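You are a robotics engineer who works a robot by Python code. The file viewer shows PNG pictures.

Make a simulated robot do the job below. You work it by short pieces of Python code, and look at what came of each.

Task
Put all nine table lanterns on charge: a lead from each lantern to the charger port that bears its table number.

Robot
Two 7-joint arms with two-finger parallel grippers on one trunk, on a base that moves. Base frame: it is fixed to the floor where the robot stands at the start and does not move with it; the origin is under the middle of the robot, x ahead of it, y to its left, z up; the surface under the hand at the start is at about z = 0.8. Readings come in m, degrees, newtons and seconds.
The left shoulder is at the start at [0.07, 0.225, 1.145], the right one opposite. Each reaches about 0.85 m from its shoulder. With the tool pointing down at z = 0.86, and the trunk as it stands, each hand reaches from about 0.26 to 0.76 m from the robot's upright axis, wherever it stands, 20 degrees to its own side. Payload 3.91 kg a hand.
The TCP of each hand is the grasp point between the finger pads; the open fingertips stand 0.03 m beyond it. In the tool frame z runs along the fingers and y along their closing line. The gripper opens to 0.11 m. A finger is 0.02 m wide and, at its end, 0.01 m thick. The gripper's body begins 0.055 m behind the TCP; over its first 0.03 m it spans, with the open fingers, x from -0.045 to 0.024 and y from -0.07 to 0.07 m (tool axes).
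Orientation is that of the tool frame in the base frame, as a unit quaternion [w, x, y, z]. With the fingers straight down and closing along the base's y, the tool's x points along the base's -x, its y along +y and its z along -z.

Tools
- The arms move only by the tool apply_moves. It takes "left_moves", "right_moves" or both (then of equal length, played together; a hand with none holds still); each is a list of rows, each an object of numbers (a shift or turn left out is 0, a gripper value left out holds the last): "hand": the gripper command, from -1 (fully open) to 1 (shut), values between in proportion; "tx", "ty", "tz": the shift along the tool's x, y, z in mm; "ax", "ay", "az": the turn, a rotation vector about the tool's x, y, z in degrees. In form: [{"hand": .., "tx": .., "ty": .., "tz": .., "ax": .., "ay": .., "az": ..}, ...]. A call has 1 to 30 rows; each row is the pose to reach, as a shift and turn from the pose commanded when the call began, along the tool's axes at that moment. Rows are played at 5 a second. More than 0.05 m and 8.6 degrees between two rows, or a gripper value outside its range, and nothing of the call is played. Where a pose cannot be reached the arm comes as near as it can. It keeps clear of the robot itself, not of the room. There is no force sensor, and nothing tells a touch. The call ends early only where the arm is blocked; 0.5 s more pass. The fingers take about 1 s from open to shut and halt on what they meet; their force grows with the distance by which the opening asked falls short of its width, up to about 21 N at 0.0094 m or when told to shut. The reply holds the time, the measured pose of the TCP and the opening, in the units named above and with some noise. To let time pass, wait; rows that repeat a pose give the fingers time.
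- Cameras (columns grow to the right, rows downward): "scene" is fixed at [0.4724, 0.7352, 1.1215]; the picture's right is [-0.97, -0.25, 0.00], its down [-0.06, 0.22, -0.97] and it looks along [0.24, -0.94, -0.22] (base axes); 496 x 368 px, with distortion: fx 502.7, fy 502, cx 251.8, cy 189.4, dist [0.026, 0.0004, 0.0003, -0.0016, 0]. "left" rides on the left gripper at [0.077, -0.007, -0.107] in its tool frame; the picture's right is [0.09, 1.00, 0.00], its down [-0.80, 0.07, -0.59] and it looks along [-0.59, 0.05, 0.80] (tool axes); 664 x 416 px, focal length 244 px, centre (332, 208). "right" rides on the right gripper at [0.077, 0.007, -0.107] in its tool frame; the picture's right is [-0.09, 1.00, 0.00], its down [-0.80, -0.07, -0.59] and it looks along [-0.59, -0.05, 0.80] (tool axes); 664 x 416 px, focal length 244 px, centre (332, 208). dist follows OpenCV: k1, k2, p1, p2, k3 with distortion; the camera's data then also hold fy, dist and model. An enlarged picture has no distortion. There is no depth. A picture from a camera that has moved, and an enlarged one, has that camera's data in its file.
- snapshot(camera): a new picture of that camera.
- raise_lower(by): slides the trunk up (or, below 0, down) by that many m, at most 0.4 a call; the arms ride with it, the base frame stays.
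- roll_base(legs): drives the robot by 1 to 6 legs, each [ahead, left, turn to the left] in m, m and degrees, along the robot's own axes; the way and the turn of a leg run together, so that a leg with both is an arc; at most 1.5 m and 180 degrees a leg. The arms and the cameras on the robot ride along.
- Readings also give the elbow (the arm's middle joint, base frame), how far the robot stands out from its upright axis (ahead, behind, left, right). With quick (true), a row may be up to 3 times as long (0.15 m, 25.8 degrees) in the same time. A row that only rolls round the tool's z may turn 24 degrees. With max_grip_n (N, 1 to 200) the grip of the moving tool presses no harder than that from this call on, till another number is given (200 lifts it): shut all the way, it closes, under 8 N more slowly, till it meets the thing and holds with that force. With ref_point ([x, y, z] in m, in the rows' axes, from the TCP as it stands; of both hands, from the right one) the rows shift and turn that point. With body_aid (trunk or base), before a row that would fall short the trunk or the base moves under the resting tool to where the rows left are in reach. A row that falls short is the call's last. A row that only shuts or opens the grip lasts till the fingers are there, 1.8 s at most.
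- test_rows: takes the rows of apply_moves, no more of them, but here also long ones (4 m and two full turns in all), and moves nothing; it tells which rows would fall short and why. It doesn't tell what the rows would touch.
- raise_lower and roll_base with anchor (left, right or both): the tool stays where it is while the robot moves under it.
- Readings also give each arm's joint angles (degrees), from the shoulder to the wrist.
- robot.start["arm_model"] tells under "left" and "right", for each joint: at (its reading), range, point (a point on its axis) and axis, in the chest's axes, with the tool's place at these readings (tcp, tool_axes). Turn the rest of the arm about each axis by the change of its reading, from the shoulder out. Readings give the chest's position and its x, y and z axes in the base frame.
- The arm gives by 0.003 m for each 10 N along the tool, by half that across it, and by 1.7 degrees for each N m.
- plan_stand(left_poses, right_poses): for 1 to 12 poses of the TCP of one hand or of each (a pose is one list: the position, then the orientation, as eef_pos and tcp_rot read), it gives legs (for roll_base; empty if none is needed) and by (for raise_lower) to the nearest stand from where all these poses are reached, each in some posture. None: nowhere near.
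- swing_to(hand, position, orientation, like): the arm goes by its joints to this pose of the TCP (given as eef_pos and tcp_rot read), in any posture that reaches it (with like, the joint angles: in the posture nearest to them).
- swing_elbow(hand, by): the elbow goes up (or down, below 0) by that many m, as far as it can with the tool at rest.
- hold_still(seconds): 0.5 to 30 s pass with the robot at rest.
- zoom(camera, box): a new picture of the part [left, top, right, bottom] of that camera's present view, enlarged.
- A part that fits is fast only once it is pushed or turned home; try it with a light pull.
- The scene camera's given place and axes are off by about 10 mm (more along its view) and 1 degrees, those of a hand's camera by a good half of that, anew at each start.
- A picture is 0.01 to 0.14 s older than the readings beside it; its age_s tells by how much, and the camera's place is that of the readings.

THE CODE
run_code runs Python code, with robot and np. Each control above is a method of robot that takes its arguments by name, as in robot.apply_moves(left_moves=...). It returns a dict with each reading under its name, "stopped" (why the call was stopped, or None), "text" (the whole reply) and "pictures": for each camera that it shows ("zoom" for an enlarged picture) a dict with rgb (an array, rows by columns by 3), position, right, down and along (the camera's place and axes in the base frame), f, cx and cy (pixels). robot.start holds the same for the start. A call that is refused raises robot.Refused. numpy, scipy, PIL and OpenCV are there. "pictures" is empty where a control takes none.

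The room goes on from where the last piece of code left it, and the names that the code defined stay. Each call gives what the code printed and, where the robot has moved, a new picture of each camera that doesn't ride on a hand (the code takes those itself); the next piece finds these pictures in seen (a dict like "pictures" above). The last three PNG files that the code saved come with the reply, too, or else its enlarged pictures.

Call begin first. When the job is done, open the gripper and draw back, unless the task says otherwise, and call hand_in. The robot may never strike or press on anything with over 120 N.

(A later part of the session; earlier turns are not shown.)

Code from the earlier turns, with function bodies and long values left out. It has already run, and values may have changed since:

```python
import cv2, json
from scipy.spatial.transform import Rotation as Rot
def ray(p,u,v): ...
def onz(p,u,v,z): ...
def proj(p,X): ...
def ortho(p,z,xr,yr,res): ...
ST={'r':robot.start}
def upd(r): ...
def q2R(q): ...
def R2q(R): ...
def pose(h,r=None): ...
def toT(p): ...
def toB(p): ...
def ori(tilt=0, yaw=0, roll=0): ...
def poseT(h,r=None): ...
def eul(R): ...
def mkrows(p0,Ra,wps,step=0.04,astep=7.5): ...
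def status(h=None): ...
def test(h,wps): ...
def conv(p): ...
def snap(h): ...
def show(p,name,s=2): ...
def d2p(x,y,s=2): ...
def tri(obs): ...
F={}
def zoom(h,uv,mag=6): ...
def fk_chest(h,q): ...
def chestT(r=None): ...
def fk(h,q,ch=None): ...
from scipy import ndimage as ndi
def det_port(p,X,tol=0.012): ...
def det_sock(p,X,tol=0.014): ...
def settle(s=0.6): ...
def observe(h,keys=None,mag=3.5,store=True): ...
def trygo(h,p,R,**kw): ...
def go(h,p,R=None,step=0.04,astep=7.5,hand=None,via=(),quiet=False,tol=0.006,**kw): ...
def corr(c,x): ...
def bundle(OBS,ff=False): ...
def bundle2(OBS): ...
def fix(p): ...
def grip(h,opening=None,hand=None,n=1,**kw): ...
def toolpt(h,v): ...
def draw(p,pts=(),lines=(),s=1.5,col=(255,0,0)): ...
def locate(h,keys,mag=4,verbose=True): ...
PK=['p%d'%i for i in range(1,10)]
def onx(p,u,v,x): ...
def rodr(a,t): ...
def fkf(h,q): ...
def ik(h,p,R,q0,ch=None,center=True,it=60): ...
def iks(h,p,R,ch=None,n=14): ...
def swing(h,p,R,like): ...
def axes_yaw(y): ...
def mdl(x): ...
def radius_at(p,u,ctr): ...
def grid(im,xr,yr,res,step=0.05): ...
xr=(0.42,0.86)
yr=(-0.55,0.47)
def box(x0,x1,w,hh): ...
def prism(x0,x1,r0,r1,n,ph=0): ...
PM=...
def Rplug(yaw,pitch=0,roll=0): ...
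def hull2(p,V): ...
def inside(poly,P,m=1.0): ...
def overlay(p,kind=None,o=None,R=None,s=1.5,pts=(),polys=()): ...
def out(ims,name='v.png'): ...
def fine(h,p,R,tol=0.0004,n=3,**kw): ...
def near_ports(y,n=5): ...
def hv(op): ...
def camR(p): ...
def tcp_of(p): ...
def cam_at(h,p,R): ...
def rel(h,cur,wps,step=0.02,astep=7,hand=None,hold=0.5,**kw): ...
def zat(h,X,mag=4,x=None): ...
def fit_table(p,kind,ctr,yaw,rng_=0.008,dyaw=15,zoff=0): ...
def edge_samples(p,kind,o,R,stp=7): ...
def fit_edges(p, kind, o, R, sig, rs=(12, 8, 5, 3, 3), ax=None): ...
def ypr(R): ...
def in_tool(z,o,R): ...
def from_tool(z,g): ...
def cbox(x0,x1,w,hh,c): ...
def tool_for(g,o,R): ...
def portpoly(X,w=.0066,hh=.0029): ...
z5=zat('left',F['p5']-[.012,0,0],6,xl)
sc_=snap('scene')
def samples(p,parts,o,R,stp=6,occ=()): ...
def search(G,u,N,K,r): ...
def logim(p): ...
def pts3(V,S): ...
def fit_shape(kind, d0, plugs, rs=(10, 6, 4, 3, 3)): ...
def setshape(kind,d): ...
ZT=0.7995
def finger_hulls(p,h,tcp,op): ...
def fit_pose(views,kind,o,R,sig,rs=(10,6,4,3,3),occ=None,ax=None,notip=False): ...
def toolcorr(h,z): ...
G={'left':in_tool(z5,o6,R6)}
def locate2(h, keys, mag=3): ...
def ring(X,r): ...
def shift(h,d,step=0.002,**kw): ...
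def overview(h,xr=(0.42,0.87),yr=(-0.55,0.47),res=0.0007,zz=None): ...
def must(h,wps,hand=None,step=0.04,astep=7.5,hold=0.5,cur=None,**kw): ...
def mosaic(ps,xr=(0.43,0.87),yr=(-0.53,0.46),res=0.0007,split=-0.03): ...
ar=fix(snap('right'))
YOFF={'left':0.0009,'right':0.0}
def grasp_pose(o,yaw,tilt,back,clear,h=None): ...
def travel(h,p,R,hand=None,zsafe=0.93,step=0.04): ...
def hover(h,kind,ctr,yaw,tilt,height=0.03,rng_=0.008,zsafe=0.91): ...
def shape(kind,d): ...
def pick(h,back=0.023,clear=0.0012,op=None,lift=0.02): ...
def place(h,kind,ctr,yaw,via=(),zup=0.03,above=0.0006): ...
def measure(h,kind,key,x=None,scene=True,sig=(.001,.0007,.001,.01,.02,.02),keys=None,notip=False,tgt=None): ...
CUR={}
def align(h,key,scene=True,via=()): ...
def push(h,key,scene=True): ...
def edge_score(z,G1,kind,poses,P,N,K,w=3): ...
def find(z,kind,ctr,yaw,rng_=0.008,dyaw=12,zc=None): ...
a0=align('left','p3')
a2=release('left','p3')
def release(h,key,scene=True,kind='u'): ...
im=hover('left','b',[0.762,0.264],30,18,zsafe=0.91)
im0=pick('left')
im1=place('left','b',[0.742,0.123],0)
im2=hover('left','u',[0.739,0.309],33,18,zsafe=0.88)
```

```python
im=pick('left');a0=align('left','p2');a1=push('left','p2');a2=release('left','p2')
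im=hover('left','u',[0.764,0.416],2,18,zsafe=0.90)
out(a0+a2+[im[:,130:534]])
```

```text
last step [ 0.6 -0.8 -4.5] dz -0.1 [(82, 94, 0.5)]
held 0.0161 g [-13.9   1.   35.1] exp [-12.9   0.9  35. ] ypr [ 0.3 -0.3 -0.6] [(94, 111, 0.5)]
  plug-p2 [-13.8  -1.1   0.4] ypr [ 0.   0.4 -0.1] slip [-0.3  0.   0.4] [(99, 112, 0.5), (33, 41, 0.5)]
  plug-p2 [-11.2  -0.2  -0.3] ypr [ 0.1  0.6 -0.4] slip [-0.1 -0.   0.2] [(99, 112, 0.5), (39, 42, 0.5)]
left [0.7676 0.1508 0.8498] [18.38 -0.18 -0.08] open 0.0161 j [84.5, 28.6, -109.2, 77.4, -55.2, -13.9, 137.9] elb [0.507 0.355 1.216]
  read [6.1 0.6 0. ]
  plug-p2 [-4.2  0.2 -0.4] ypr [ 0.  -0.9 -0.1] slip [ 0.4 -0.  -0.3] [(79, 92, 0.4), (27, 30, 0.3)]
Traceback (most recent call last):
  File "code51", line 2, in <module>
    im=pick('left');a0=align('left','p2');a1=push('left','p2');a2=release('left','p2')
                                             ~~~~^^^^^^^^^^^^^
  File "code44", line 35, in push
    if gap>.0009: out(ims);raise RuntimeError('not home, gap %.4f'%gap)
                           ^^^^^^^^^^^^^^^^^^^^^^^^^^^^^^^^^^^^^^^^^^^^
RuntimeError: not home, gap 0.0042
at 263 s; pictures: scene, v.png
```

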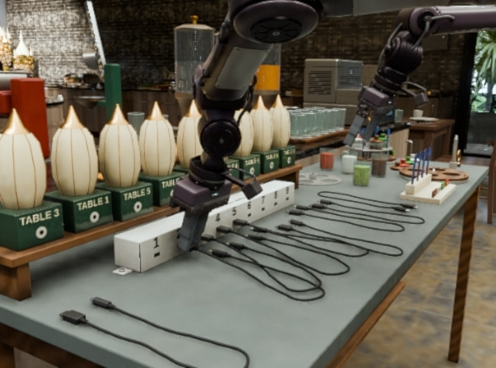

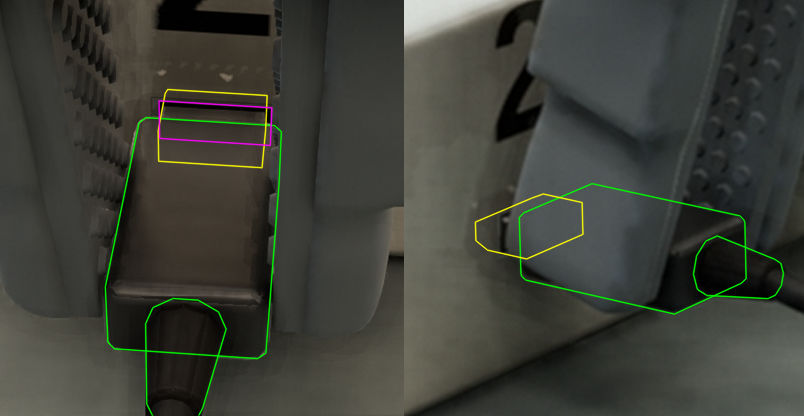

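```python
status('left');print(chestT()[0])
print(shift('left',[0,-.0004,.0007],step=.001))
o,Rp,z,ims=measure('left','u','p2',notip=True);status('left')
print(shift('left',[.001,0,0],step=.001))
o,Rp,z,ims=measure('left','u','p2',notip=True);status('left');out(ims)
```

```text
left [0.7737 0.1513 0.8498] [17.79 -0.27  0.08] open 0.0161 j [84.3, 27.0, -108.9, 73.9, -55.7, -12.3, 136.4] elb [0.508 0.345 1.213]
[ 0.16956305 -0.00068642  1.2471    ]
[ 0.02856884 -0.09583226  0.1       ]
  plug-p2 [-4.1 -0.  -0.3] ypr [ 0.2 -0.8  0. ] slip [-0.3  0.1  0.4] [(80, 92, 0.4), (24, 32, 0.5)]
left [0.7737 0.1513 0.8499] [17.66 -0.14  0.16] open 0.0161 j [84.3, 26.9, -108.9, 73.9, -55.9, -12.2, 136.5] elb [0.51  0.346 1.21 ]
[0.28749677 0.08570651 0.        ]
  plug-p2 [-3.9 -0.  -0.3] ypr [ 0.1 -1.  -0.1] slip [ 0. -0.  0.] [(79, 92, 0.5), (23, 31, 0.5)]
left [0.774  0.1513 0.8499] [17.55 -0.26  0.16] open 0.0161 j [84.3, 26.9, -108.9, 73.7, -55.9, -12.0, 136.4] elb [0.51  0.346 1.21 ]
at 265 s; pictures: scene, v.png
```

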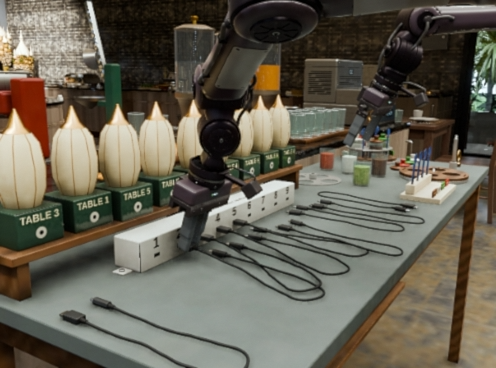

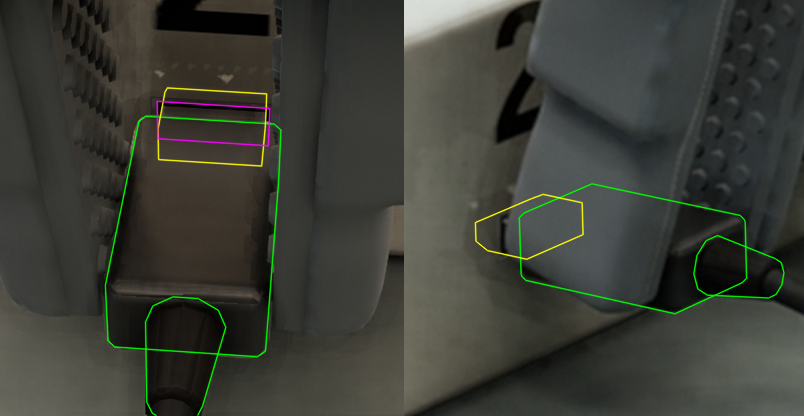

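```python
over=0.0057+0.001-0.0003;gap=0.0039
for i in range(6):
    shift('left',[.001,0,0],step=.001);o,Rp,z,ims=measure('left','u','p2',notip=True);g2=-(o-F['p2'])[0];over+=.001-(gap-g2);gap=g2
    print('over',round(over*1000,1),eul(poseT('left')[1]),chestT()[0])
    if gap<.0005 or over>.009: break
out(ims)
```

```text
plug-p2 [-0.7 -0.3 -0.1] ypr [ 0.1 -0.3 -0. ] slip [-0.5  0.1  0.6] [(73, 93, 0.6), (27, 35, 0.5)]
over 4.2 [17.79 -0.27  0.08] [ 0.16915947 -0.00143282  1.2464    ]
  plug-p2 [-0.7 -0.3 -0.1] ypr [ 0.  -0.1  0.2] slip [ 0.  0. -0.] [(71, 93, 0.5), (26, 35, 0.5)]
over 5.2 [17.69 -0.4  -0.03] [ 0.16896781 -0.00148996  1.2464    ]
  plug-p2 [-0.   0.1 -0.2] ypr [-0.  -0.9  0.4] slip [ 0.7 -0.2 -1.2] [(75, 93, 0.5), (26, 29, 0.4)]
over 5.5 [17.66 -0.26  0.06] [ 0.16819283 -0.00099055  1.2461    ]
at 269 s; pictures: scene, v.png
```

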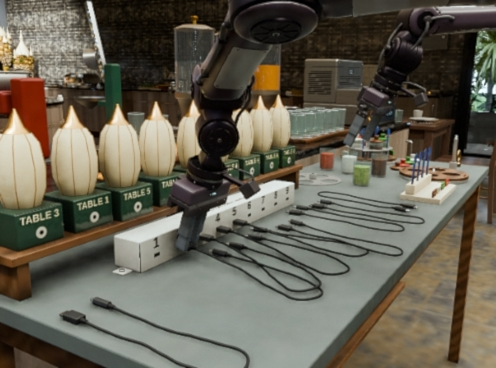

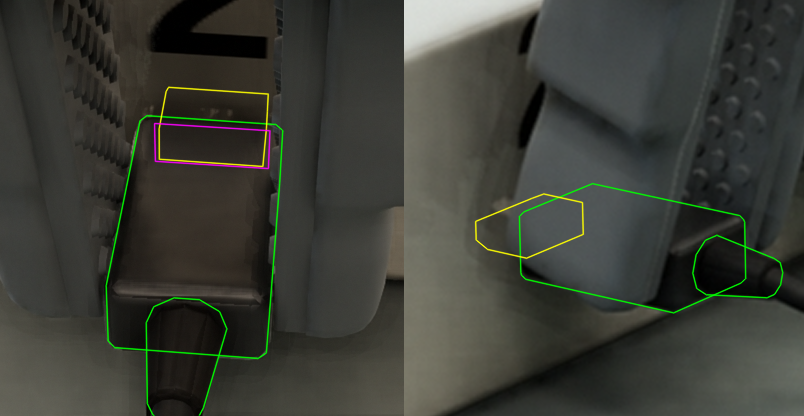

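```python
def push(h,key,scene=True):
    o,Rp=CUR[h];e=o-F[key];ov=.0035
    print('  read',shift(h,[-e[0]+ov,-e[1]*.5,-e[2]*.5],step=.001).round(1))
    o,Rp,z,ims=measure(h,'u',key,scene=scene,notip=True);gap=-(o-F[key])[0]
    over=ov+gap;n=0
    while (gap>.0005 and over<.0095) and not(gap<.0009 and over>.0055):
        if gap>.0075: break
        shift(h,[.0012,0,0],step=.001);o,Rp,z,ims=measure(h,'u',key,scene=scene,notip=True);g2=-(o-F[key])[0];over+=.0012-(gap-g2);gap=g2
    CUR[h]=(over,);print('  over',round(over*1000,1))
    if gap>.0009: out(ims);raise RuntimeError('not home, gap %.4f'%gap)
    return ims
CUR['left']=(over,);a2=release('left','p2')
im=hover('left','u',[0.764,0.416],2,18,zsafe=0.90)
out(a2+[im])
```

```text
pull: opening 0.0161 0.0169 hand moved [-3.8  0.   0.6]
  after pull [-0.  -0.  -0.1] [-0.  -0.4  0.2] [(83, 88, 0.5)]
found u [0.7778 0.4173 0.8041] [0.2 0.  0. ] [(71, 71, 0.5), 0.52]
at 280 s; pictures: scene, v.png
```

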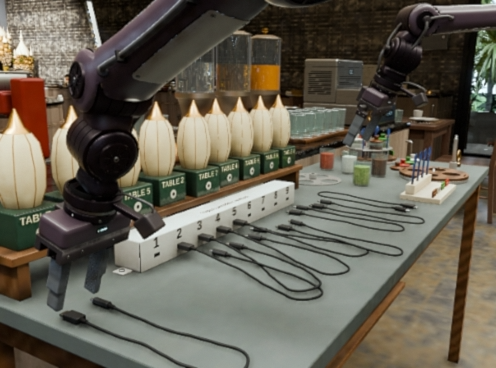

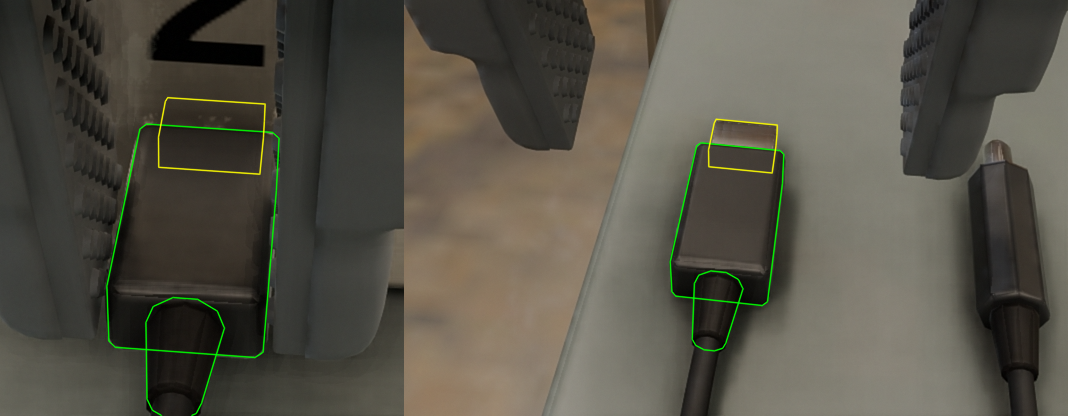

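```python
im=pick('left');p0,R_=poseT('left')
a0=align('left','p1',via=[(p0+[-.02,-.01,.04],R_),([0.745,0.24,p0[2]+.04],R_)]);a1=push('left','p1');a2=release('left','p1')
out(a0+a2)
```

```text
last step [-1.1 -0.  -3.7] dz 0.1 [(88, 94, 0.5)]
held 0.0161 g [-13.4   1.   34. ] exp [-13.    0.9  34.8] ypr [ 0.2  0.1 -0.1] [(102, 113, 0.5)]
  plug-p1 [-15.   -1.1   0.2] ypr [-0.   1.2  0. ] slip [-0.6 -0.   0.6] [(102, 112, 1.0), (28, 37, 0.5)]
  plug-p1 [-11.3  -0.6  -0.4] ypr [0.1 0.  0.5] slip [ 0.4 -0.  -0.4] [(105, 113, 0.5), (27, 33, 1.1)]
  plug-p1 [-11.3  -0.6  -0.5] ypr [ 0.1 -0.1  0.6] slip [-0. -0.  0.] [(103, 112, 0.5), (28, 33, 1.1)]
  plug-p1 [-11.    0.9   0.1] ypr [0.1 0.1 0.5] slip [ 0.1  0.  -0.1] [(103, 113, 0.6), (26, 33, 1.0)]
  plug-p1 [-11.3   0.7   0.3] ypr [0.1 0.1 0.5] slip [ 0.  0. -0.] [(102, 113, 0.5), (30, 33, 0.5)]
  plug-p1 [-11.3   0.7   0.3] ypr [0.1 0.1 0.4] slip [-0. -0.  0.] [(101, 113, 0.5), (29, 33, 1.0)]
Traceback (most recent call last):
  File "code55", line 3, in <module>
    a0=align('left','p1',via=[(p0+[-.02,-.01,.04],R_),([0.745,0.24,p0[2]+.04],R_)]);a1=push('left','p1');a2=release('left','p1')
  File "code44", line 26, in align
    else: out(ims);raise RuntimeError('not aligned')
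                   ^^^^^^^^^^^^^^^^^^^^^^^^^^^^^^^^^
RuntimeError: not aligned
at 298 s; pictures: scene, v.png
```

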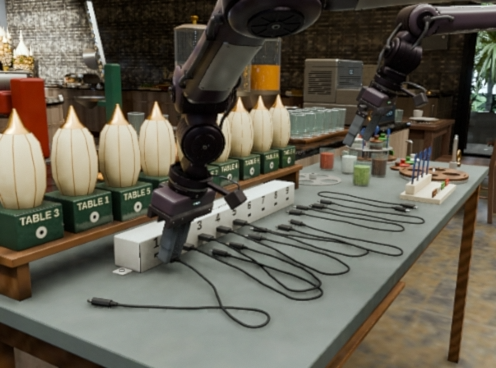

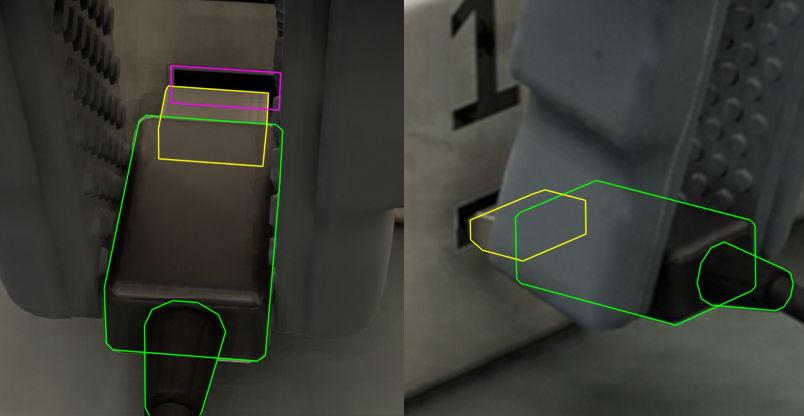

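```python
def correct(h,key,scene=True,n=7):
    kind='u';Lt=PM[kind]['Lt']
    for i in range(n):
        o,Rp,z,ims=measure(h,kind,key,scene=scene);e=o+Rp.apply([Lt*.6,0,0])-F[key];e[0]=o[0]-F[key][0]
        tol=.00035+.00005*i
        if abs(e[1])<tol and abs(e[2])<tol and e[0]>-Lt-.0045: break
        cur=poseT(h);y,pt,_=ypr(Rp);dR=Rplug(-y if abs(y)>1 else 0,-pt if abs(pt)>2 else 0)
        oc=toolpt(h,G[h][0]);d=np.array([-Lt-.003-e[0],-(o-F[key])[1] if abs(y)>1 else -e[1],-(o-F[key])[2] if abs(pt)>2 else -e[2]])
        if i>0: d*=0.8
        p=oc+d+dR.apply(cur[0]-oc);R=dR*cur[1]
        rel(h,cur,[(p-[.008,0,0],R),(p-[.008,0,0],R),(p,R)],step=0.0025)
    else: out(ims);raise RuntimeError('not aligned')
    CUR[h]=(o,Rp);status(h);return ims
def align(h,key,scene=True,via=()):
    kind='u';g=G[h];Lt=PM[kind]['Lt']
    p,R=tool_for(g,F[key]-[Lt+.007,0,0],Rot.identity());e=eul(R);R=ori(e[0],e[1]*0.5,0);p=F[key]-[Lt+.007,0,0]-R.apply(g[0])
    must(h,list(via)+[(p+[-.02,0,.005],R)],step=0.015,astep=5)
    must(h,[(p+[-.01,0,0],R),(p,R)],step=0.004)
    return correct(h,key,scene)
a0=correct('left','p1');a1=push('left','p1');a2=release('left','p1')
out(a0+a2)
```

```text
plug-p1 [-11.4  -0.5  -0. ] ypr [-0.   1.2 -0.3] slip [-0.8  0.1  1.4] [(103, 112, 0.5), (31, 39, 0.4)]
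  plug-p1 [-12.9  -0.3   0.1] ypr [ 0.   0.2 -0.1] slip [ 0.7 -0.2 -1.3] [(101, 113, 0.5), (27, 33, 0.4)]
left [0.7662 0.2113 0.8497] [17.9  -0.16  0.08] open 0.0161 j [83.9, 36.4, -109.2, 78.6, -53.2, -12.7, 131.3] elb [0.487 0.389 1.218]
  read [12.8 -0.3 -0.3]
  plug-p1 [-0.6 -0.4 -2.1] ypr [ 0.2 -2.8  0.6] slip [0.5 0.  0. ] [(72, 92, 0.9), (20, 27, 1.3)]
  plug-p1 [ 0.5  1.6 -0.1] ypr [ 0.3 -1.6  0.5] slip [-0.3  0.   0.3] [(69, 94, 0.5), (18, 28, 0.3)]
  over 4.2
  pull: opening 0.0161 0.0167 hand moved [-1.1  0.2  0.1]
  after pull [-1.1  0.6 -0.1] [0.3 0.5 0.6] [(74, 93, 0.6)]
Traceback (most recent call last):
  File "code56", line 21, in <module>
    a0=correct('left','p1');a1=push('left','p1');a2=release('left','p1')
                                                    ~~~~~~~^^^^^^^^^^^^^
  File "code49", line 14, in release
    if (o-F[key])[0]<-.001: out(ims);raise RuntimeError('came out on the pull')
                                     ^^^^^^^^^^^^^^^^^^^^^^^^^^^^^^^^^^^^^^^^^^
RuntimeError: came out on the pull
at 311 s; pictures: scene, v.png
```

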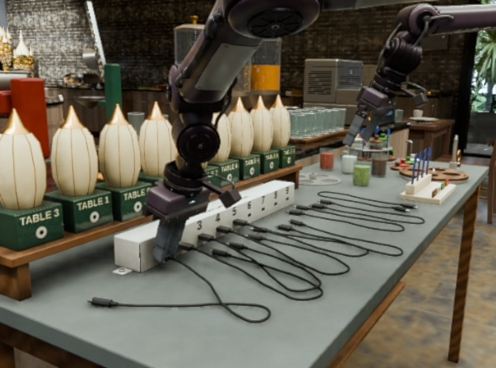

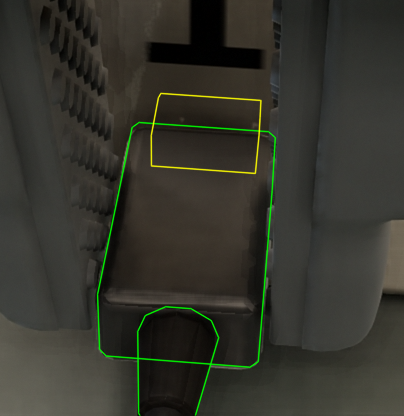

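```python
print(list(observe('left',PK,3,store=False)))
FX=0.8034
def face_patch(p,Y,Z,hy=.013,hz=.014,res=.0002):
    ys=Y+np.arange(hy,-hy-1e-9,-res);zs_=Z+np.arange(hz,-hz-1e-9,-res);YY,ZZ=np.meshgrid(ys,zs_)
    uv=(proj(p,np.stack([np.full_like(YY,FX),YY,ZZ],-1))-.5).astype(np.float32)
    H,W=p['rgb'].shape[:2];ok=uv[...,0].min()>0 and uv[...,1].min()>0 and uv[...,0].max()<W-1 and uv[...,1].max()<H-1
    return cv2.remap(p['rgb'].astype(np.float32).mean(2),uv[...,0],uv[...,1],cv2.INTER_LINEAR),YY,ZZ,ok
def digit_blob(p,Y,Z):
    g,YY,ZZ,ok=face_patch(p,Y,Z)
    if not ok: return None
    hi=np.percentile(g,70);lo=np.percentile(g,3)
    if hi<45 or lo>0.55*hi: return None
    lab,n=ndi.label(g<(hi+lo)/2);best=None
    for i,sl in enumerate(ndi.find_objects(lab)):
        if sl[0].start==0 or sl[1].start==0 or sl[0].stop==g.shape[0] or sl[1].stop==g.shape[1]: continue
        m=lab==i+1
        if best is None or m.sum()>best.sum(): best=m
    if best is None: return None
    return np.array([FX,YY[best].mean(),ZZ[best].mean()]),best.sum()*.04,(np.ptp(YY[best])*1000,np.ptp(ZZ[best])*1000)
for n in range(1,10):
    X=F['p%d'%n]+[0,0,.0195];zz=fix(zoom('scene',proj(fix(sc_),X),6));r=digit_blob(zz,X[1],X[2])
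    print(n,None if r is None else (((r[0]-F['p%d'%n])*1000).round(2),round(r[1]),np.round(r[2],1)))
for nm,zz in(('z5',z5),):
    r=digit_blob(zz,F['p5'][1],F['p5'][2]+.0195);print(r)
out([overlay(fix(zoom('scene',proj(fix(sc_),F['p1']-[.01,0,0]),6)),'u',F['p1'],Rot.identity(),2)])
```

```text
[]
1 (array([ 0.15,  6.5 , 27.73]), 11, array([3. , 6.8]))
2 (array([0.11, 5.64, 8.61]), 4, array([1.8, 3.8]))
3 (array([ 0.07,  0.1 , 22.1 ]), 113, array([12.4, 17.8]))
4 (array([ 0.04, -0.13, 22.01]), 113, array([14. , 17.6]))
5 (array([-0.  ,  0.84, 22.47]), 120, array([12.6, 18. ]))
6 (array([-0.04,  1.48, 22.2 ]), 123, array([12. , 17.6]))
7 (array([-0.08,  0.97, 24.55]), 80, array([11.8, 17.6]))
8 (array([-0.12,  1.07, 22.44]), 123, array([12.2, 17.4]))
9 (array([-0.16,  1.11, 22.83]), 127, array([12. , 17.6]))
None
at 311 s; pictures: v.png
```

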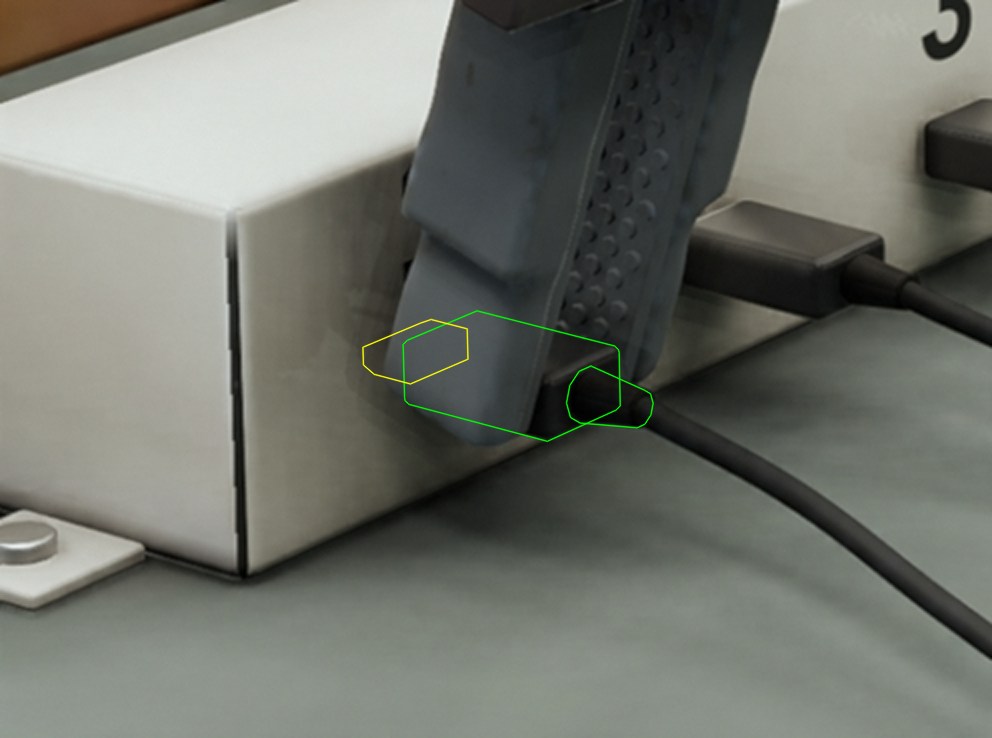

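```python
grip('left',hand=1,n=3,max_grip_n=200);settle()
print(shift('left',[.009,0,0],step=.0012));print(shift('left',[-.005,0,0],step=.002))
def letgo(h,kind='u'):
    grip(h,PM[kind]['w']+.010,max_grip_n=200)
    cur=poseT(h);rel(h,cur,[(cur[0]+[-.006,0,.025],cur[1]),(cur[0]+[-.02,0,.05],cur[1])],step=0.012)
letgo('left')
must('left',[([0.72,0.2,0.95],ori(25))],hand=-1)
def seat_scene(key,kind='u'):
    zz=fix(zoom('scene',proj(fix(sc_),F[key]-[.012,0,0]),6))
    o,R,q=fit_pose([zz],kind,F[key],Rot.identity(),[.004,.0001,.0003,.005,.02,.005],rs=(10,6,4,3),notip=True)
    print(key,((o-F[key])*1000).round(1),ypr(R),q);return zz,o,R
for k in PK[:5]: seat_scene(k)
xl=locate('left',None)
for n in range(1,6):
    X=F['p%d'%n]+[0,0,.022];zz=zat('left',X,4,xl);r=digit_blob(zz,X[1],X[2]-.001)
    zs=fix(zoom('scene',proj(fix(sc_),X),6));r2=digit_blob(zs,X[1],X[2]-.001)
    print(n,[None if r is None else (((r[0]-F['p%d'%n])*1000).round(2),round(r[1])) for r in(r,r2)])
out([overlay(fix(zoom('scene',proj(fix(sc_),np.array([.70,0.14,.8])),2.2)),s=2)])
```

```text
[0.60356238 0.07558076 0.6       ]
[-0.22023335  0.03869458 -0.3       ]
p1 [ 0.2 -0.  -0.1] [-0.1 -0.6  0.9] [(87, 88, 0.3)]
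p2 [-0.2 -0.  -0. ] [-0.1  0.7  0.7] [(87, 87, 0.1)]
p3 [-0.2 -0.   0. ] [-0.1 -0.1  0.7] [(81, 81, 0.1)]
p4 [-0.1 -0.   0. ] [-0.1  0.2  0.4] [(77, 77, 0.1)]
p5 [-0.2 -0.  -0.1] [-0.1  0.4  0.2] [(74, 74, 0.1)]
loc ['s4', 's7', 'p6', 's5', 's1'] [-0.7   0.2   0.57 -0.02 -0.01  0.08] rms 0.15
1 [(array([ 0.15,  0.45, 21.34]), 98), (array([ 0.15,  0.68, 21.28]), 100)]
2 [(array([ 0.11,  0.24, 21.95]), 118), (array([ 0.11,  0.4 , 21.94]), 121)]
3 [None, (array([ 0.07,  0.09, 22.11]), 114)]
4 [(array([ 0.04, -0.15, 22.21]), 119), (array([ 0.04, -0.11, 21.96]), 114)]
5 [(array([-0.  ,  0.75, 22.57]), 127), (array([-0.  ,  0.86, 22.51]), 122)]
at 321 s; pictures: scene, v.png
```

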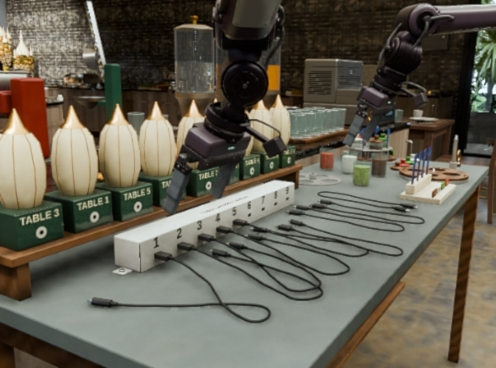

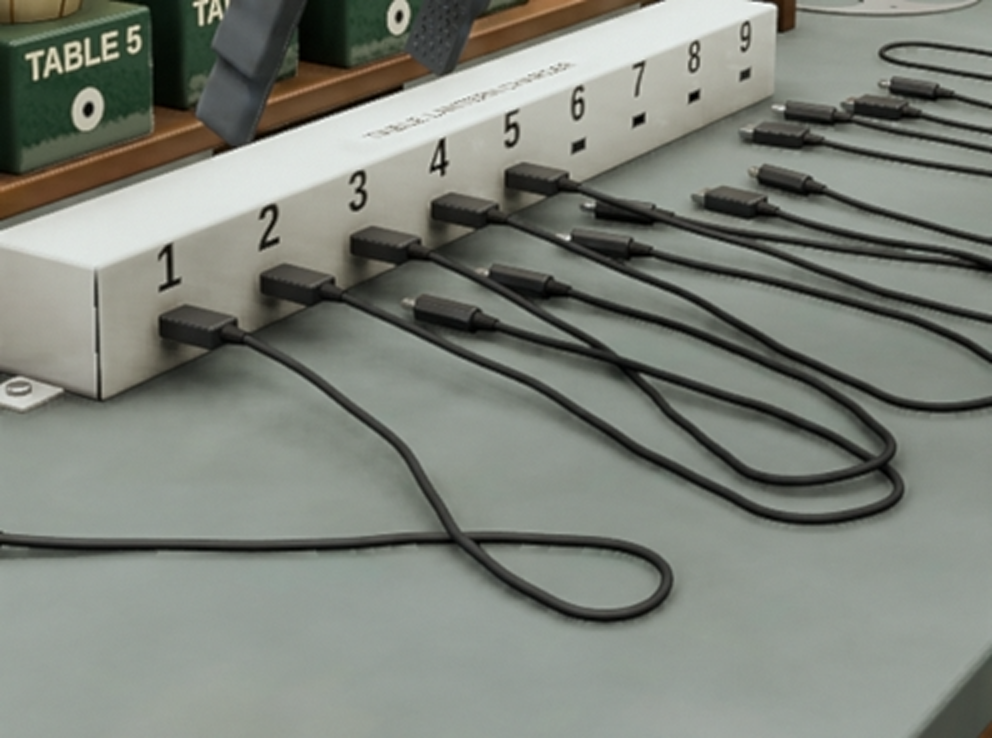

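```python
DG={1:(.5,21.3,99),2:(.3,21.95,119),3:(.05,22.1,114),4:(-.13,22.1,116),5:(.8,22.5,124),6:(1.4,22.2,123),7:(.9,24.55,80),8:(1.0,22.44,123),9:(1.0,22.83,127)}
must('left',[([0.62,0.33,1.08],ori(25))])
must('right',[([0.70,-0.2,0.93],ori(25))],hand=-1)
xr_=locate('right',[k for k in F if k[0] in 'ps'])
for n in range(5,10):
    X=F['p%d'%n]+[0,0,.022];zz=zat('right',X,4,xr_);r=digit_blob(zz,X[1],X[2]-.001)
    print(n,None if r is None else (((r[0]-F['p%d'%n])*1000).round(2),round(r[1])))
    if r is not None and abs(r[1]/DG[n][2]-1)<.25: d=(r[0]-F['p%d'%n])*1000;DG[n]=(d[1],d[2],r[1])
for n in DG: F['d%d'%n]=np.r_[FX,F['p%d'%n][1:]+np.array(DG[n][:2])/1000]
def det_digit(p,k):
    n=int(k[1]);r=digit_blob(p,F['p%d'%n][1]+.0005,F['p%d'%n][2]+.021)
    if r is None or abs(r[1]/DG[n][2]-1)>.13 or np.linalg.norm(r[0]-F[k])>.004 or r[2][1]<16.5 or r[2][1]>19.5: return None
    return np.linalg.norm(r[0]-F[k]),proj(p,r[0]),1
FULL={'p1','p2','p3','p4','p5'}
def observe(h,keys=None,mag=3.5,store=False):
    a2=cam_at(h,*poseT(h))
    todo={k:proj(a2,X) for k,X in F.items() if (keys is None or k in keys) and k not in FULL and (X-a2['position'])@a2['along']>0.03}
    todo={k:uv for k,uv in todo.items() if 8<uv[0]<656 and 8<uv[1]<260}
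    res={}
    while todo:
        k0=min(todo,key=lambda k:todo[k][0]);u0=todo[k0]
        grp=[k for k in todo if todo[k][0]-u0[0]<664/mag-70 and abs(todo[k][1]-u0[1])<(416/mag-60)/2]
        uvs=np.array([todo[k] for k in grp]);z=zoom(h,(uvs.min(0)+uvs.max(0))/2,mag);z2=fix(z)
        for k in grp:
            del todo[k];d=det_digit(z2,k) if k[0]=='d' else (det_port if k[0]=='p' else det_sock)(z2,F[k],tol=0.005)
            if d is not None: res[k]=dict(h=h,k=k,uv=d[1],cam={x:z[x] for x in z if x!='rgb'})
    LAST['keys']=list(res);return res
LAST={}
def near_ports(y,n=5): 
    k=sorted(PK,key=lambda k:abs(F[k][1]-y))[:n];return k+['d'+x[1] for x in k]
im=hover('right','u',[0.719,-0.098],-5,18,zsafe=0.91);print(LAST);status('right');out([im])
```

```text
loc ['p7', 'p8', 'p9', 's2'] [-0.19  0.66 -0.38 -0.02 -0.01 -0.07] rms 0.4
5 (array([-0.  , -0.09, 22.53]), 126)
6 None
7 (array([-0.08, -0.  , 24.41]), 87)
8 (array([-0.12,  0.45, 22.51]), 135)
9 (array([-0.16,  0.33, 22.87]), 132)
found u [ 0.732  -0.0991  0.8041] [-5.7  0.   0. ] [(78, 78, 0.1), 0.53]
{'keys': ['p7', 'p9', 'p6', 'd3']}
right [ 0.706  -0.0975  0.8616] [18.17 -5.   -0.05] open 0.0501 j [88.3, 25.0, -111.2, 90.2, -61.7, -18.9, 159.3] elb [ 0.513 -0.336  1.225]
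at 327 s; pictures: scene, v.png
```

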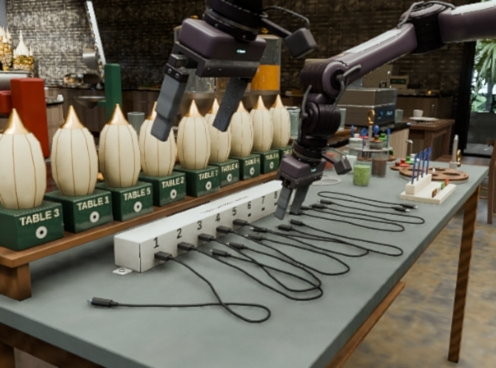

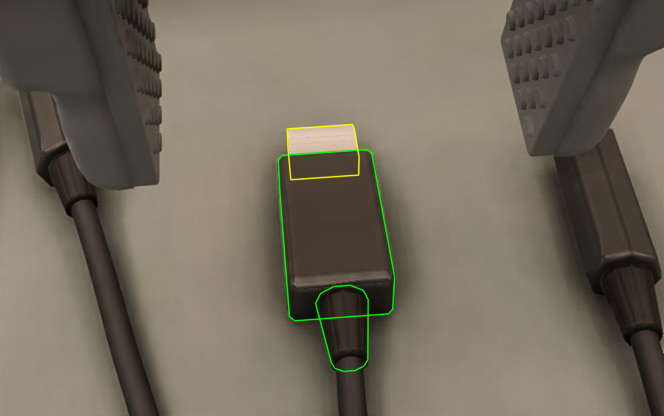

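```python
for n,(dy,dz) in {1:(.3,21.2),2:(.2,21.8),3:(-.4,22.0),4:(-.5,22.0),5:(.3,22.35),6:(.6,22.1),7:(.2,24.3),8:(.45,22.35),9:(.2,22.7)}.items(): F['d%d'%n]=np.r_[FX+.0003,F['p%d'%n][1:]+np.array([dy,dz])/1000]
im=pick('right');a0=align('right','p6');print(LAST)
out([im[:,130:534]]+a0)
```

```text
last step [-0.7 -0.8 -3.3] dz 0.1 [(103, 104, 0.5)]
held 0.0159 g [-12.2   0.1  34.1] exp [-13.    0.   34.8] ypr [0.  0.2 0.2] [(99, 99, 0.5)]
  plug-p6 [-13.9   1.4   1.4] ypr [0.2 0.1 0.1] slip [ 0.   0.  -0.1] [(92, 92, 0.5), (26, 34, 0.4)]
  plug-p6 [-11.6  -0.4   0.1] ypr [ 0.3 -0.   0.2] slip [0. 0. 0.] [(92, 92, 0.5), (28, 34, 0.5)]
right [ 0.7697 -0.0896  0.8496] [17.8   0.18 -0.11] open 0.0159 j [86.4, 17.9, -112.3, 72.0, -56.4, -11.1, 144.7] elb [ 0.526 -0.3    1.218]
{'keys': ['p8', 'p9', 'd8', 'd9', 'p7', 'd7', 'd4', 'd5']}
at 341 s; pictures: scene, v.png
```

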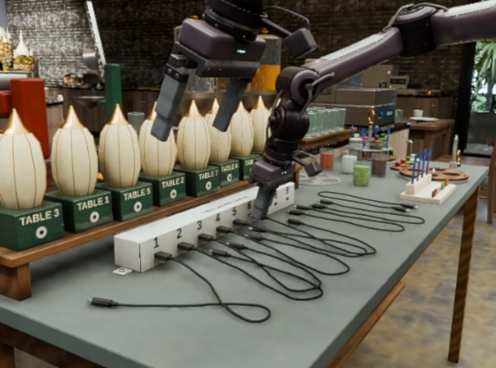

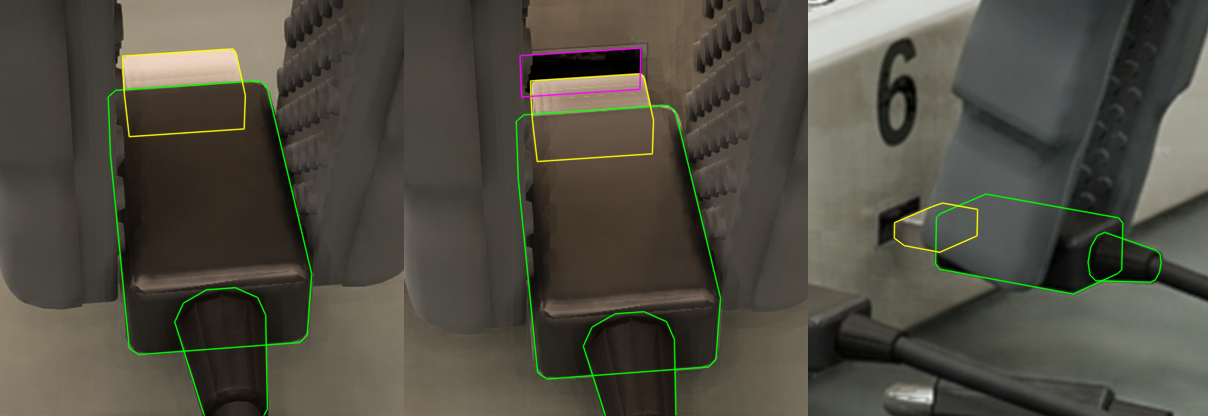

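```python
a1=push('right','p6');FULL.add('p6');a2=release('right','p6')
im=hover('right','b',[0.714,-0.144],-12,18,zsafe=0.89)
out(a1+[im[:,80:584]])
```

```text
read [10.9  0.4  0.3]
  plug-p6 [-0.8  0.   0.1] ypr [ 0.7 -0.8  0.4] slip [-0.1  0.1  0. ] [(73, 73, 0.5), (21, 25, 0.5)]
  plug-p6 [-0.1 -0.  -0. ] ypr [ 0.6 -1.1  0.4] slip [ 0.  -0.   0.2] [(74, 74, 0.5), (22, 26, 0.5)]
  over 4.8
  pull: opening 0.0159 0.0165 hand moved [-2.7 -0.6 -1. ]
  after pull [-0.7  0.   0. ] [0.6 0.8 0.1] [(72, 72, 0.5)]
found b [ 0.7372 -0.1462  0.8051] [0.8 0.  1. ] [(62, 69, 0.5), 0.47]
at 355 s; pictures: scene, v.png
```

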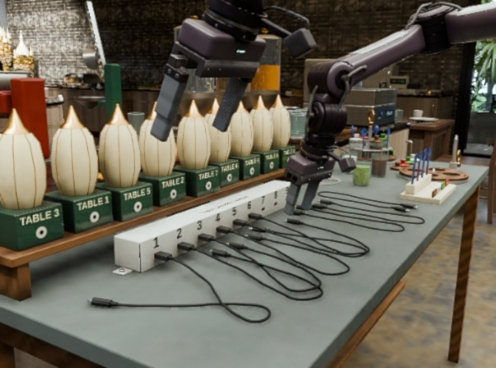

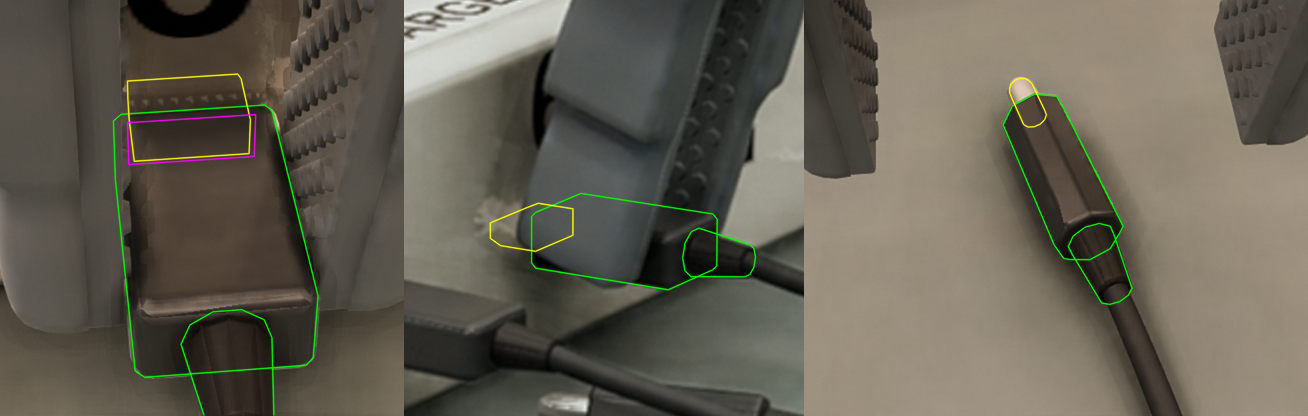

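```python
seat_scene('p6')
im0=pick('right');im1=place('right','b',[0.728,-0.119],0)
im2=hover('right','u',[0.754,-0.219],6,18,zsafe=0.88)
out([im0[:,130:534],im1[:,80:584],im2[:,80:584]])
```

```text
p6 [-0.5  0.  -0.1] [-0.   1.7  0.6] [(72, 72, 0.1)]
last step [ 0.3  1.4 -3. ] dz -0.9 [(79, 83, 0.6)]
held 0.0104 g [-12.9   0.3  34. ] exp [-13.    0.   34.8] ypr [ 0.6  1.6 11.5] [(62, 70, 0.9)]
placed [ 0.7306 -0.1199  0.8051] [6.6 0.  4.5] [(51, 51, 0.5), 0.49]
found u [ 0.7687 -0.2176  0.804 ] [ 6.1  0.  -0. ] [(77, 77, 0.5), 0.46]
at 370 s; pictures: scene, v.png
```

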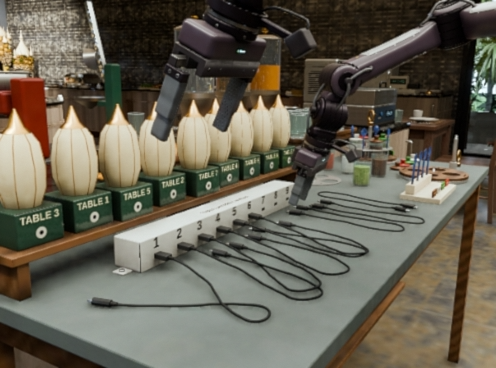

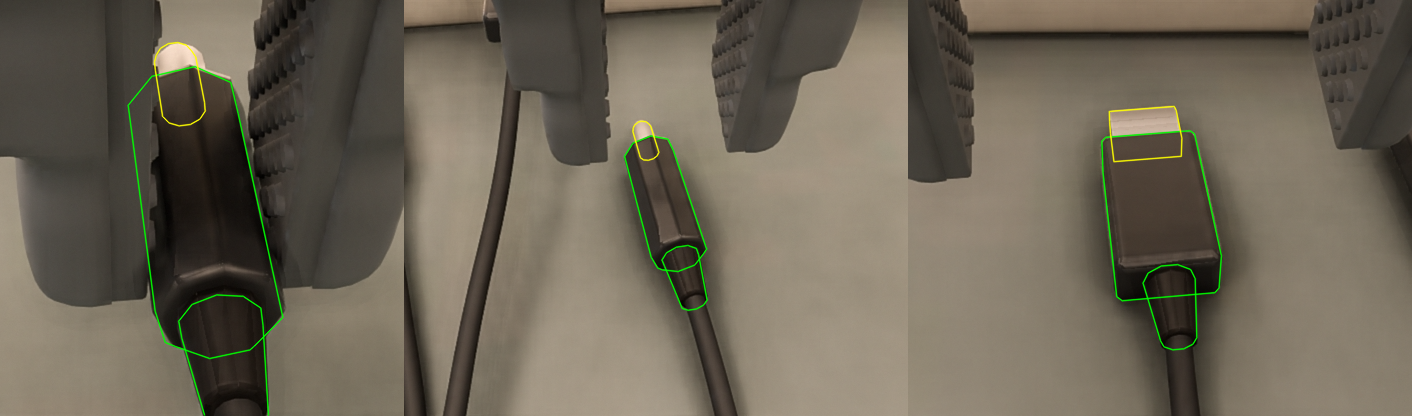

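```python
def finish(h,key,extra=.0012):
    over=CUR[h][0]
    if over<.0065: shift(h,[extra,0,0],step=.001);over+=extra
    shift(h,[-over+.0015,0,0],step=.002);letgo(h);FULL.add(key)
im=pick('right');a0=align('right','p7');a1=push('right','p7');finish('right','p7')
seat_scene('p7');seat_scene('p6')
def regrip(h,key,kind='u',tilt=18):
    g=(np.array([-.0135,YOFF[h],.0345]),ori(tilt).inv());R=ori(tilt);p=F[key]-R.apply(g[0])-[.001,0,0]
    grip(h,.034);travel(h,p+[-.008,0,.025],R,zsafe=0.895)
    x=locate2(h,near_ports(F[key][1],7));z=zat(h,F[key]-[.012,0,0],5,x);cur=tcp_of(z)
    rel(h,cur,[(p,R)],step=.005);grip(h,hand=1);settle();G[h]=(R.inv().apply(F[key]-p),R.inv())
    print(ST['r'][h+'_opening'],shift(h,[.0065,0,0],step=.001));shift(h,[-.005,0,0],step=.002);letgo(h)
regrip('right','p6');seat_scene('p6')
im=hover('right','b',[0.761,-0.267],6,18,zsafe=0.90,rng_=0.012)
out(a1+[im[:,80:584]])
```

```text
last step [-0.4  0.7 -4.4] dz -0.4 [(103, 103, 0.5)]
held 0.0162 g [-12.2   0.1  34.3] exp [-12.8  -0.   35.3] ypr [-0.  -0.1  0.3] [(98, 101, 0.5)]
  plug-p7 [-14.    0.6  -0.1] ypr [ 0.1 -0.4  0.2] slip [ 0.   0.1 -0.1] [(97, 97, 0.5), (29, 35, 0.5)]
  plug-p7 [-11.8  -0.7   0.4] ypr [ 0.  -0.4  0.1] slip [ 0. -0. -0.] [(98, 98, 0.5), (26, 32, 0.5)]
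  plug-p7 [-12.    0.2  -0.1] ypr [ 0.1 -0.4  0.1] slip [-0.1 -0.   0.1] [(97, 97, 0.5), (27, 34, 0.5)]
right [ 0.7692 -0.148   0.85  ] [17.8   0.06 -0.09] open 0.0162 j [87.1, 27.3, -111.9, 77.1, -55.3, -11.4, 140.0] elb [ 0.508 -0.347  1.217]
  read [12.1 -0.3 -0.4]
  plug-p7 [-0.4  0.2  0.1] ypr [ 0.3 -1.1  0.1] slip [ 0.   0.1 -0.1] [(76, 76, 0.5), (20, 23, 0.5)]
  over 3.9
p7 [-0. -0. -0.] [-0.  -0.3  0.2] [(66, 66, 0.1)]
p6 [-0.4  0.  -0.2] [-0.   1.6  0.5] [(72, 72, 0.1)]
0.0159 [0.50773012 0.04701193 0.3       ]
p6 [-0.2  0.  -0.2] [-0.   2.   0.5] [(71, 71, 0.0)]
found b [ 0.7745 -0.2654  0.8051] [5.9 0.  3.1] [(67, 67, 0.5), 0.47]
at 411 s; pictures: scene, v.png
```

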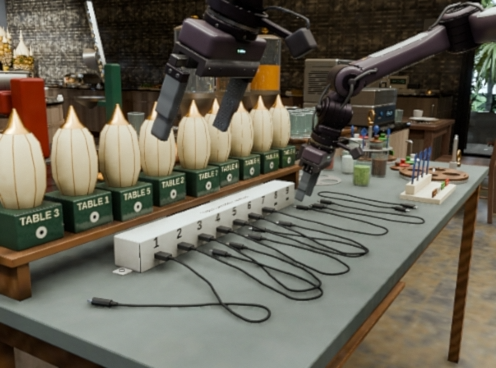

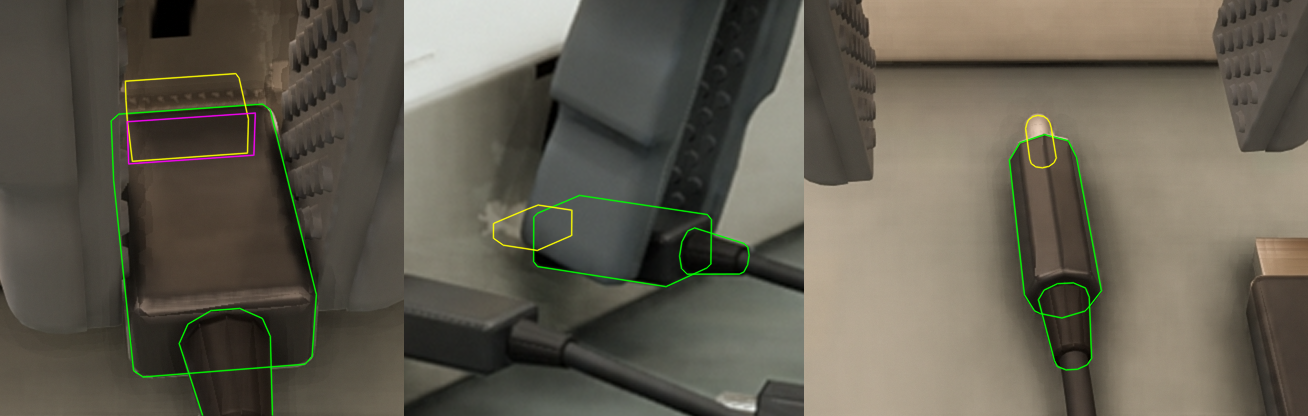

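```python
im0=pick('right');im1=place('right','b',[0.738,-0.179],0)
im2=hover('right','u',[0.735,-0.305],0,18,zsafe=0.88)
out([im0[:,130:534],im1[:,80:584],im2[:,80:584]])
```

```text
last step [ 0.7 -0.7 -3.5] dz -1.7 [(79, 84, 1.5)]
held 0.0106 g [-13.3   0.4  34.7] exp [-12.7   0.   35.6] ypr [1.  2.6 6.5] [(63, 70, 1.0)]
placed [ 0.7396 -0.1811  0.8051] [11.3  0.   0.6] [(54, 54, 0.5), 0.51]
found u [ 0.7482 -0.3045  0.8041] [-0.1 -0.   0. ] [(77, 78, 0.5), 0.48]
at 427 s; pictures: scene, v.png
```

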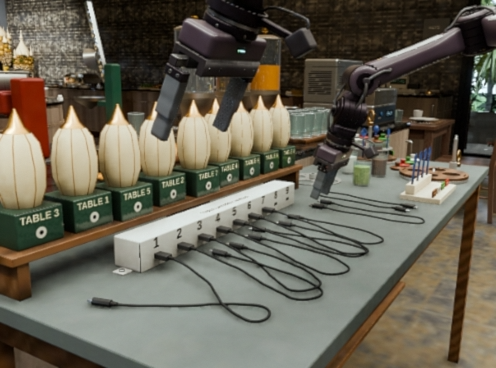

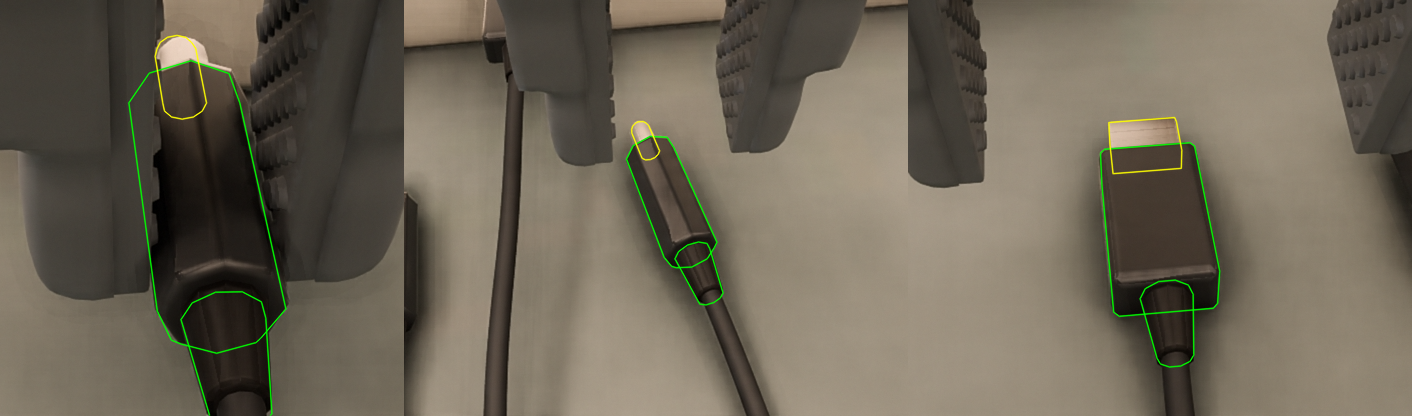

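```python
im=pick('right');a0=align('right','p8');a1=push('right','p8');finish('right','p8');seat_scene('p8')
im=hover('right','b',[0.738,-0.353],0,18,zsafe=0.90,rng_=0.014)
out(a1+[im[:,80:584]])
```

```text
last step [ 0.1 -0.4 -3.6] dz -0.4 [(99, 101, 0.5)]
held 0.0159 g [-12.8   0.1  34.5] exp [-12.8   0.   35.2] ypr [-0.1 -0.1  0.3] [(93, 94, 0.5)]
  plug-p8 [-17.   -0.1   0.7] ypr [0.  0.2 0.5] slip [ 0.1  0.1 -0.2] [(89, 89, 0.5), (29, 35, 0.5)]
  plug-p8 [-11.7   0.5   0.5] ypr [0.1 0.3 0.6] slip [ 0.   0.  -0.1] [(89, 89, 0.6), (32, 35, 0.5)]
  plug-p8 [-12.   -0.4   0. ] ypr [0.1 0.3 0.7] slip [-0.  0.  0.] [(89, 89, 0.5), (29, 35, 0.5)]
right [ 0.7693 -0.2089  0.85  ] [18.46  0.21  0.22] open 0.0159 j [89.2, 36.7, -112.8, 81.2, -53.4, -10.1, 134.3] elb [ 0.488 -0.39   1.215]
  read [10.6 -0.4  0.1]
  plug-p8 [-0.4  0.4  0.1] ypr [ 0.4 -0.2  0.6] slip [-0.1  0.1  0.1] [(72, 72, 0.4), (20, 23, 0.5)]
  over 3.9
p8 [-0.1 -0.  -0. ] [-0.   0.2  0.2] [(66, 66, 0.2)]
found b [ 0.7496 -0.354   0.805 ] [-3.2  0.1  4.8] [(69, 70, 0.3), 0.5]
at 456 s; pictures: scene, v.png
```

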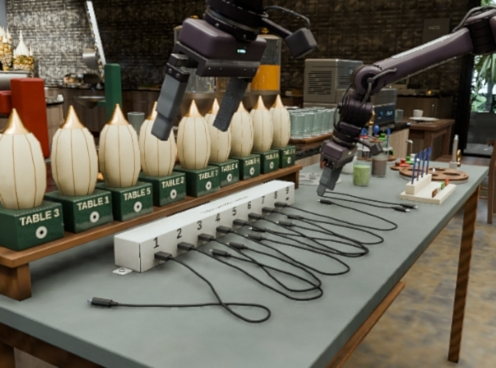

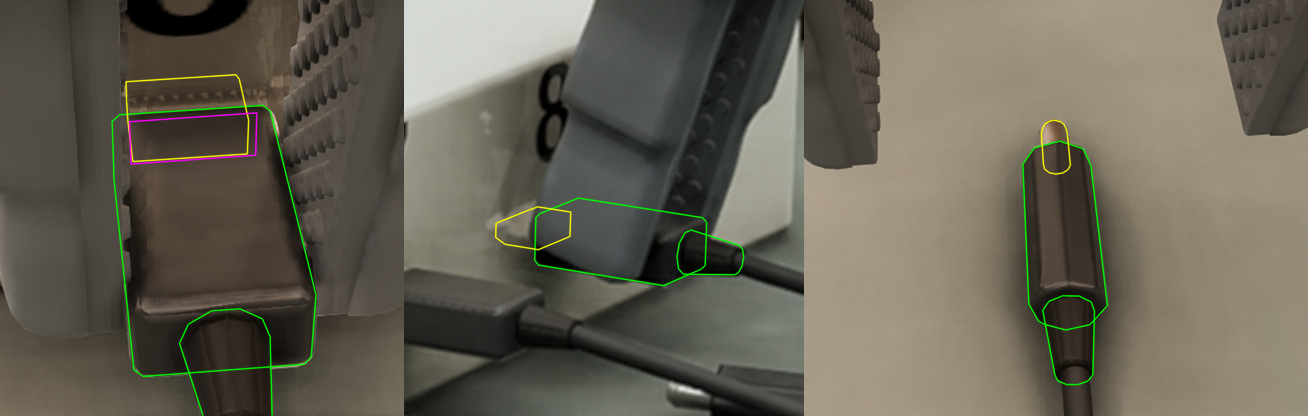

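```python
im0=pick('right');im1=place('right','b',[0.735,-0.239],3)
must('right',[([0.70,-0.28,0.95],ori(18)),([0.55,-0.40,1.03],ori(8))],hand=-1);status('right')
ar=fix(snap('right'));show(ar,'r.png',1.7)
xr=(0.43,0.87);yr=(-0.75,-0.05);out([grid(ortho(ar,ZT+.004,xr,yr,.0007),xr,yr,.0007)])
```

```text
last step [ 1.8 -1.  -1.9] dz -2.9 [(80, 84, 1.1)]
held 0.0106 g [-11.9   0.2  33.3] exp [-12.3   0.   36.7] ypr [0.1 0.5 8. ] [(70, 72, 0.4)]
placed [ 0.7388 -0.2411  0.805 ] [17.5  0.   0.6] [(55, 55, 0.4), 0.55]
Traceback (most recent call last):
  File "code66", line 3, in <module>
    must('right',[([0.70,-0.28,0.95],ori(18)),([0.55,-0.40,1.03],ori(8))],hand=-1);status('right')
    ~~~~^^^^^^^^^^^^^^^^^^^^^^^^^^^^^^^^^^^^^^^^^^^^^^^^^^^^^^^^^^^^^^^^^^^^^^^^^^
  File "code38", line 5, in must
    if t!=OK: raise RuntimeError(t)
              ^^^^^^^^^^^^^^^^^^^^^
RuntimeError: right hand would fall short: row 3 (row 3: joint 3, 5 at its end (1 is at the shoulder); short by 0.032 m and 1.0 degrees; another posture of the arm reaches the last pose; with body_aid the robot looks for a place from which the rows are in reach)
at 470 s; pictures: scene, 1250_zoom.png, 1257_zoom.png, 1267_zoom.png
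```

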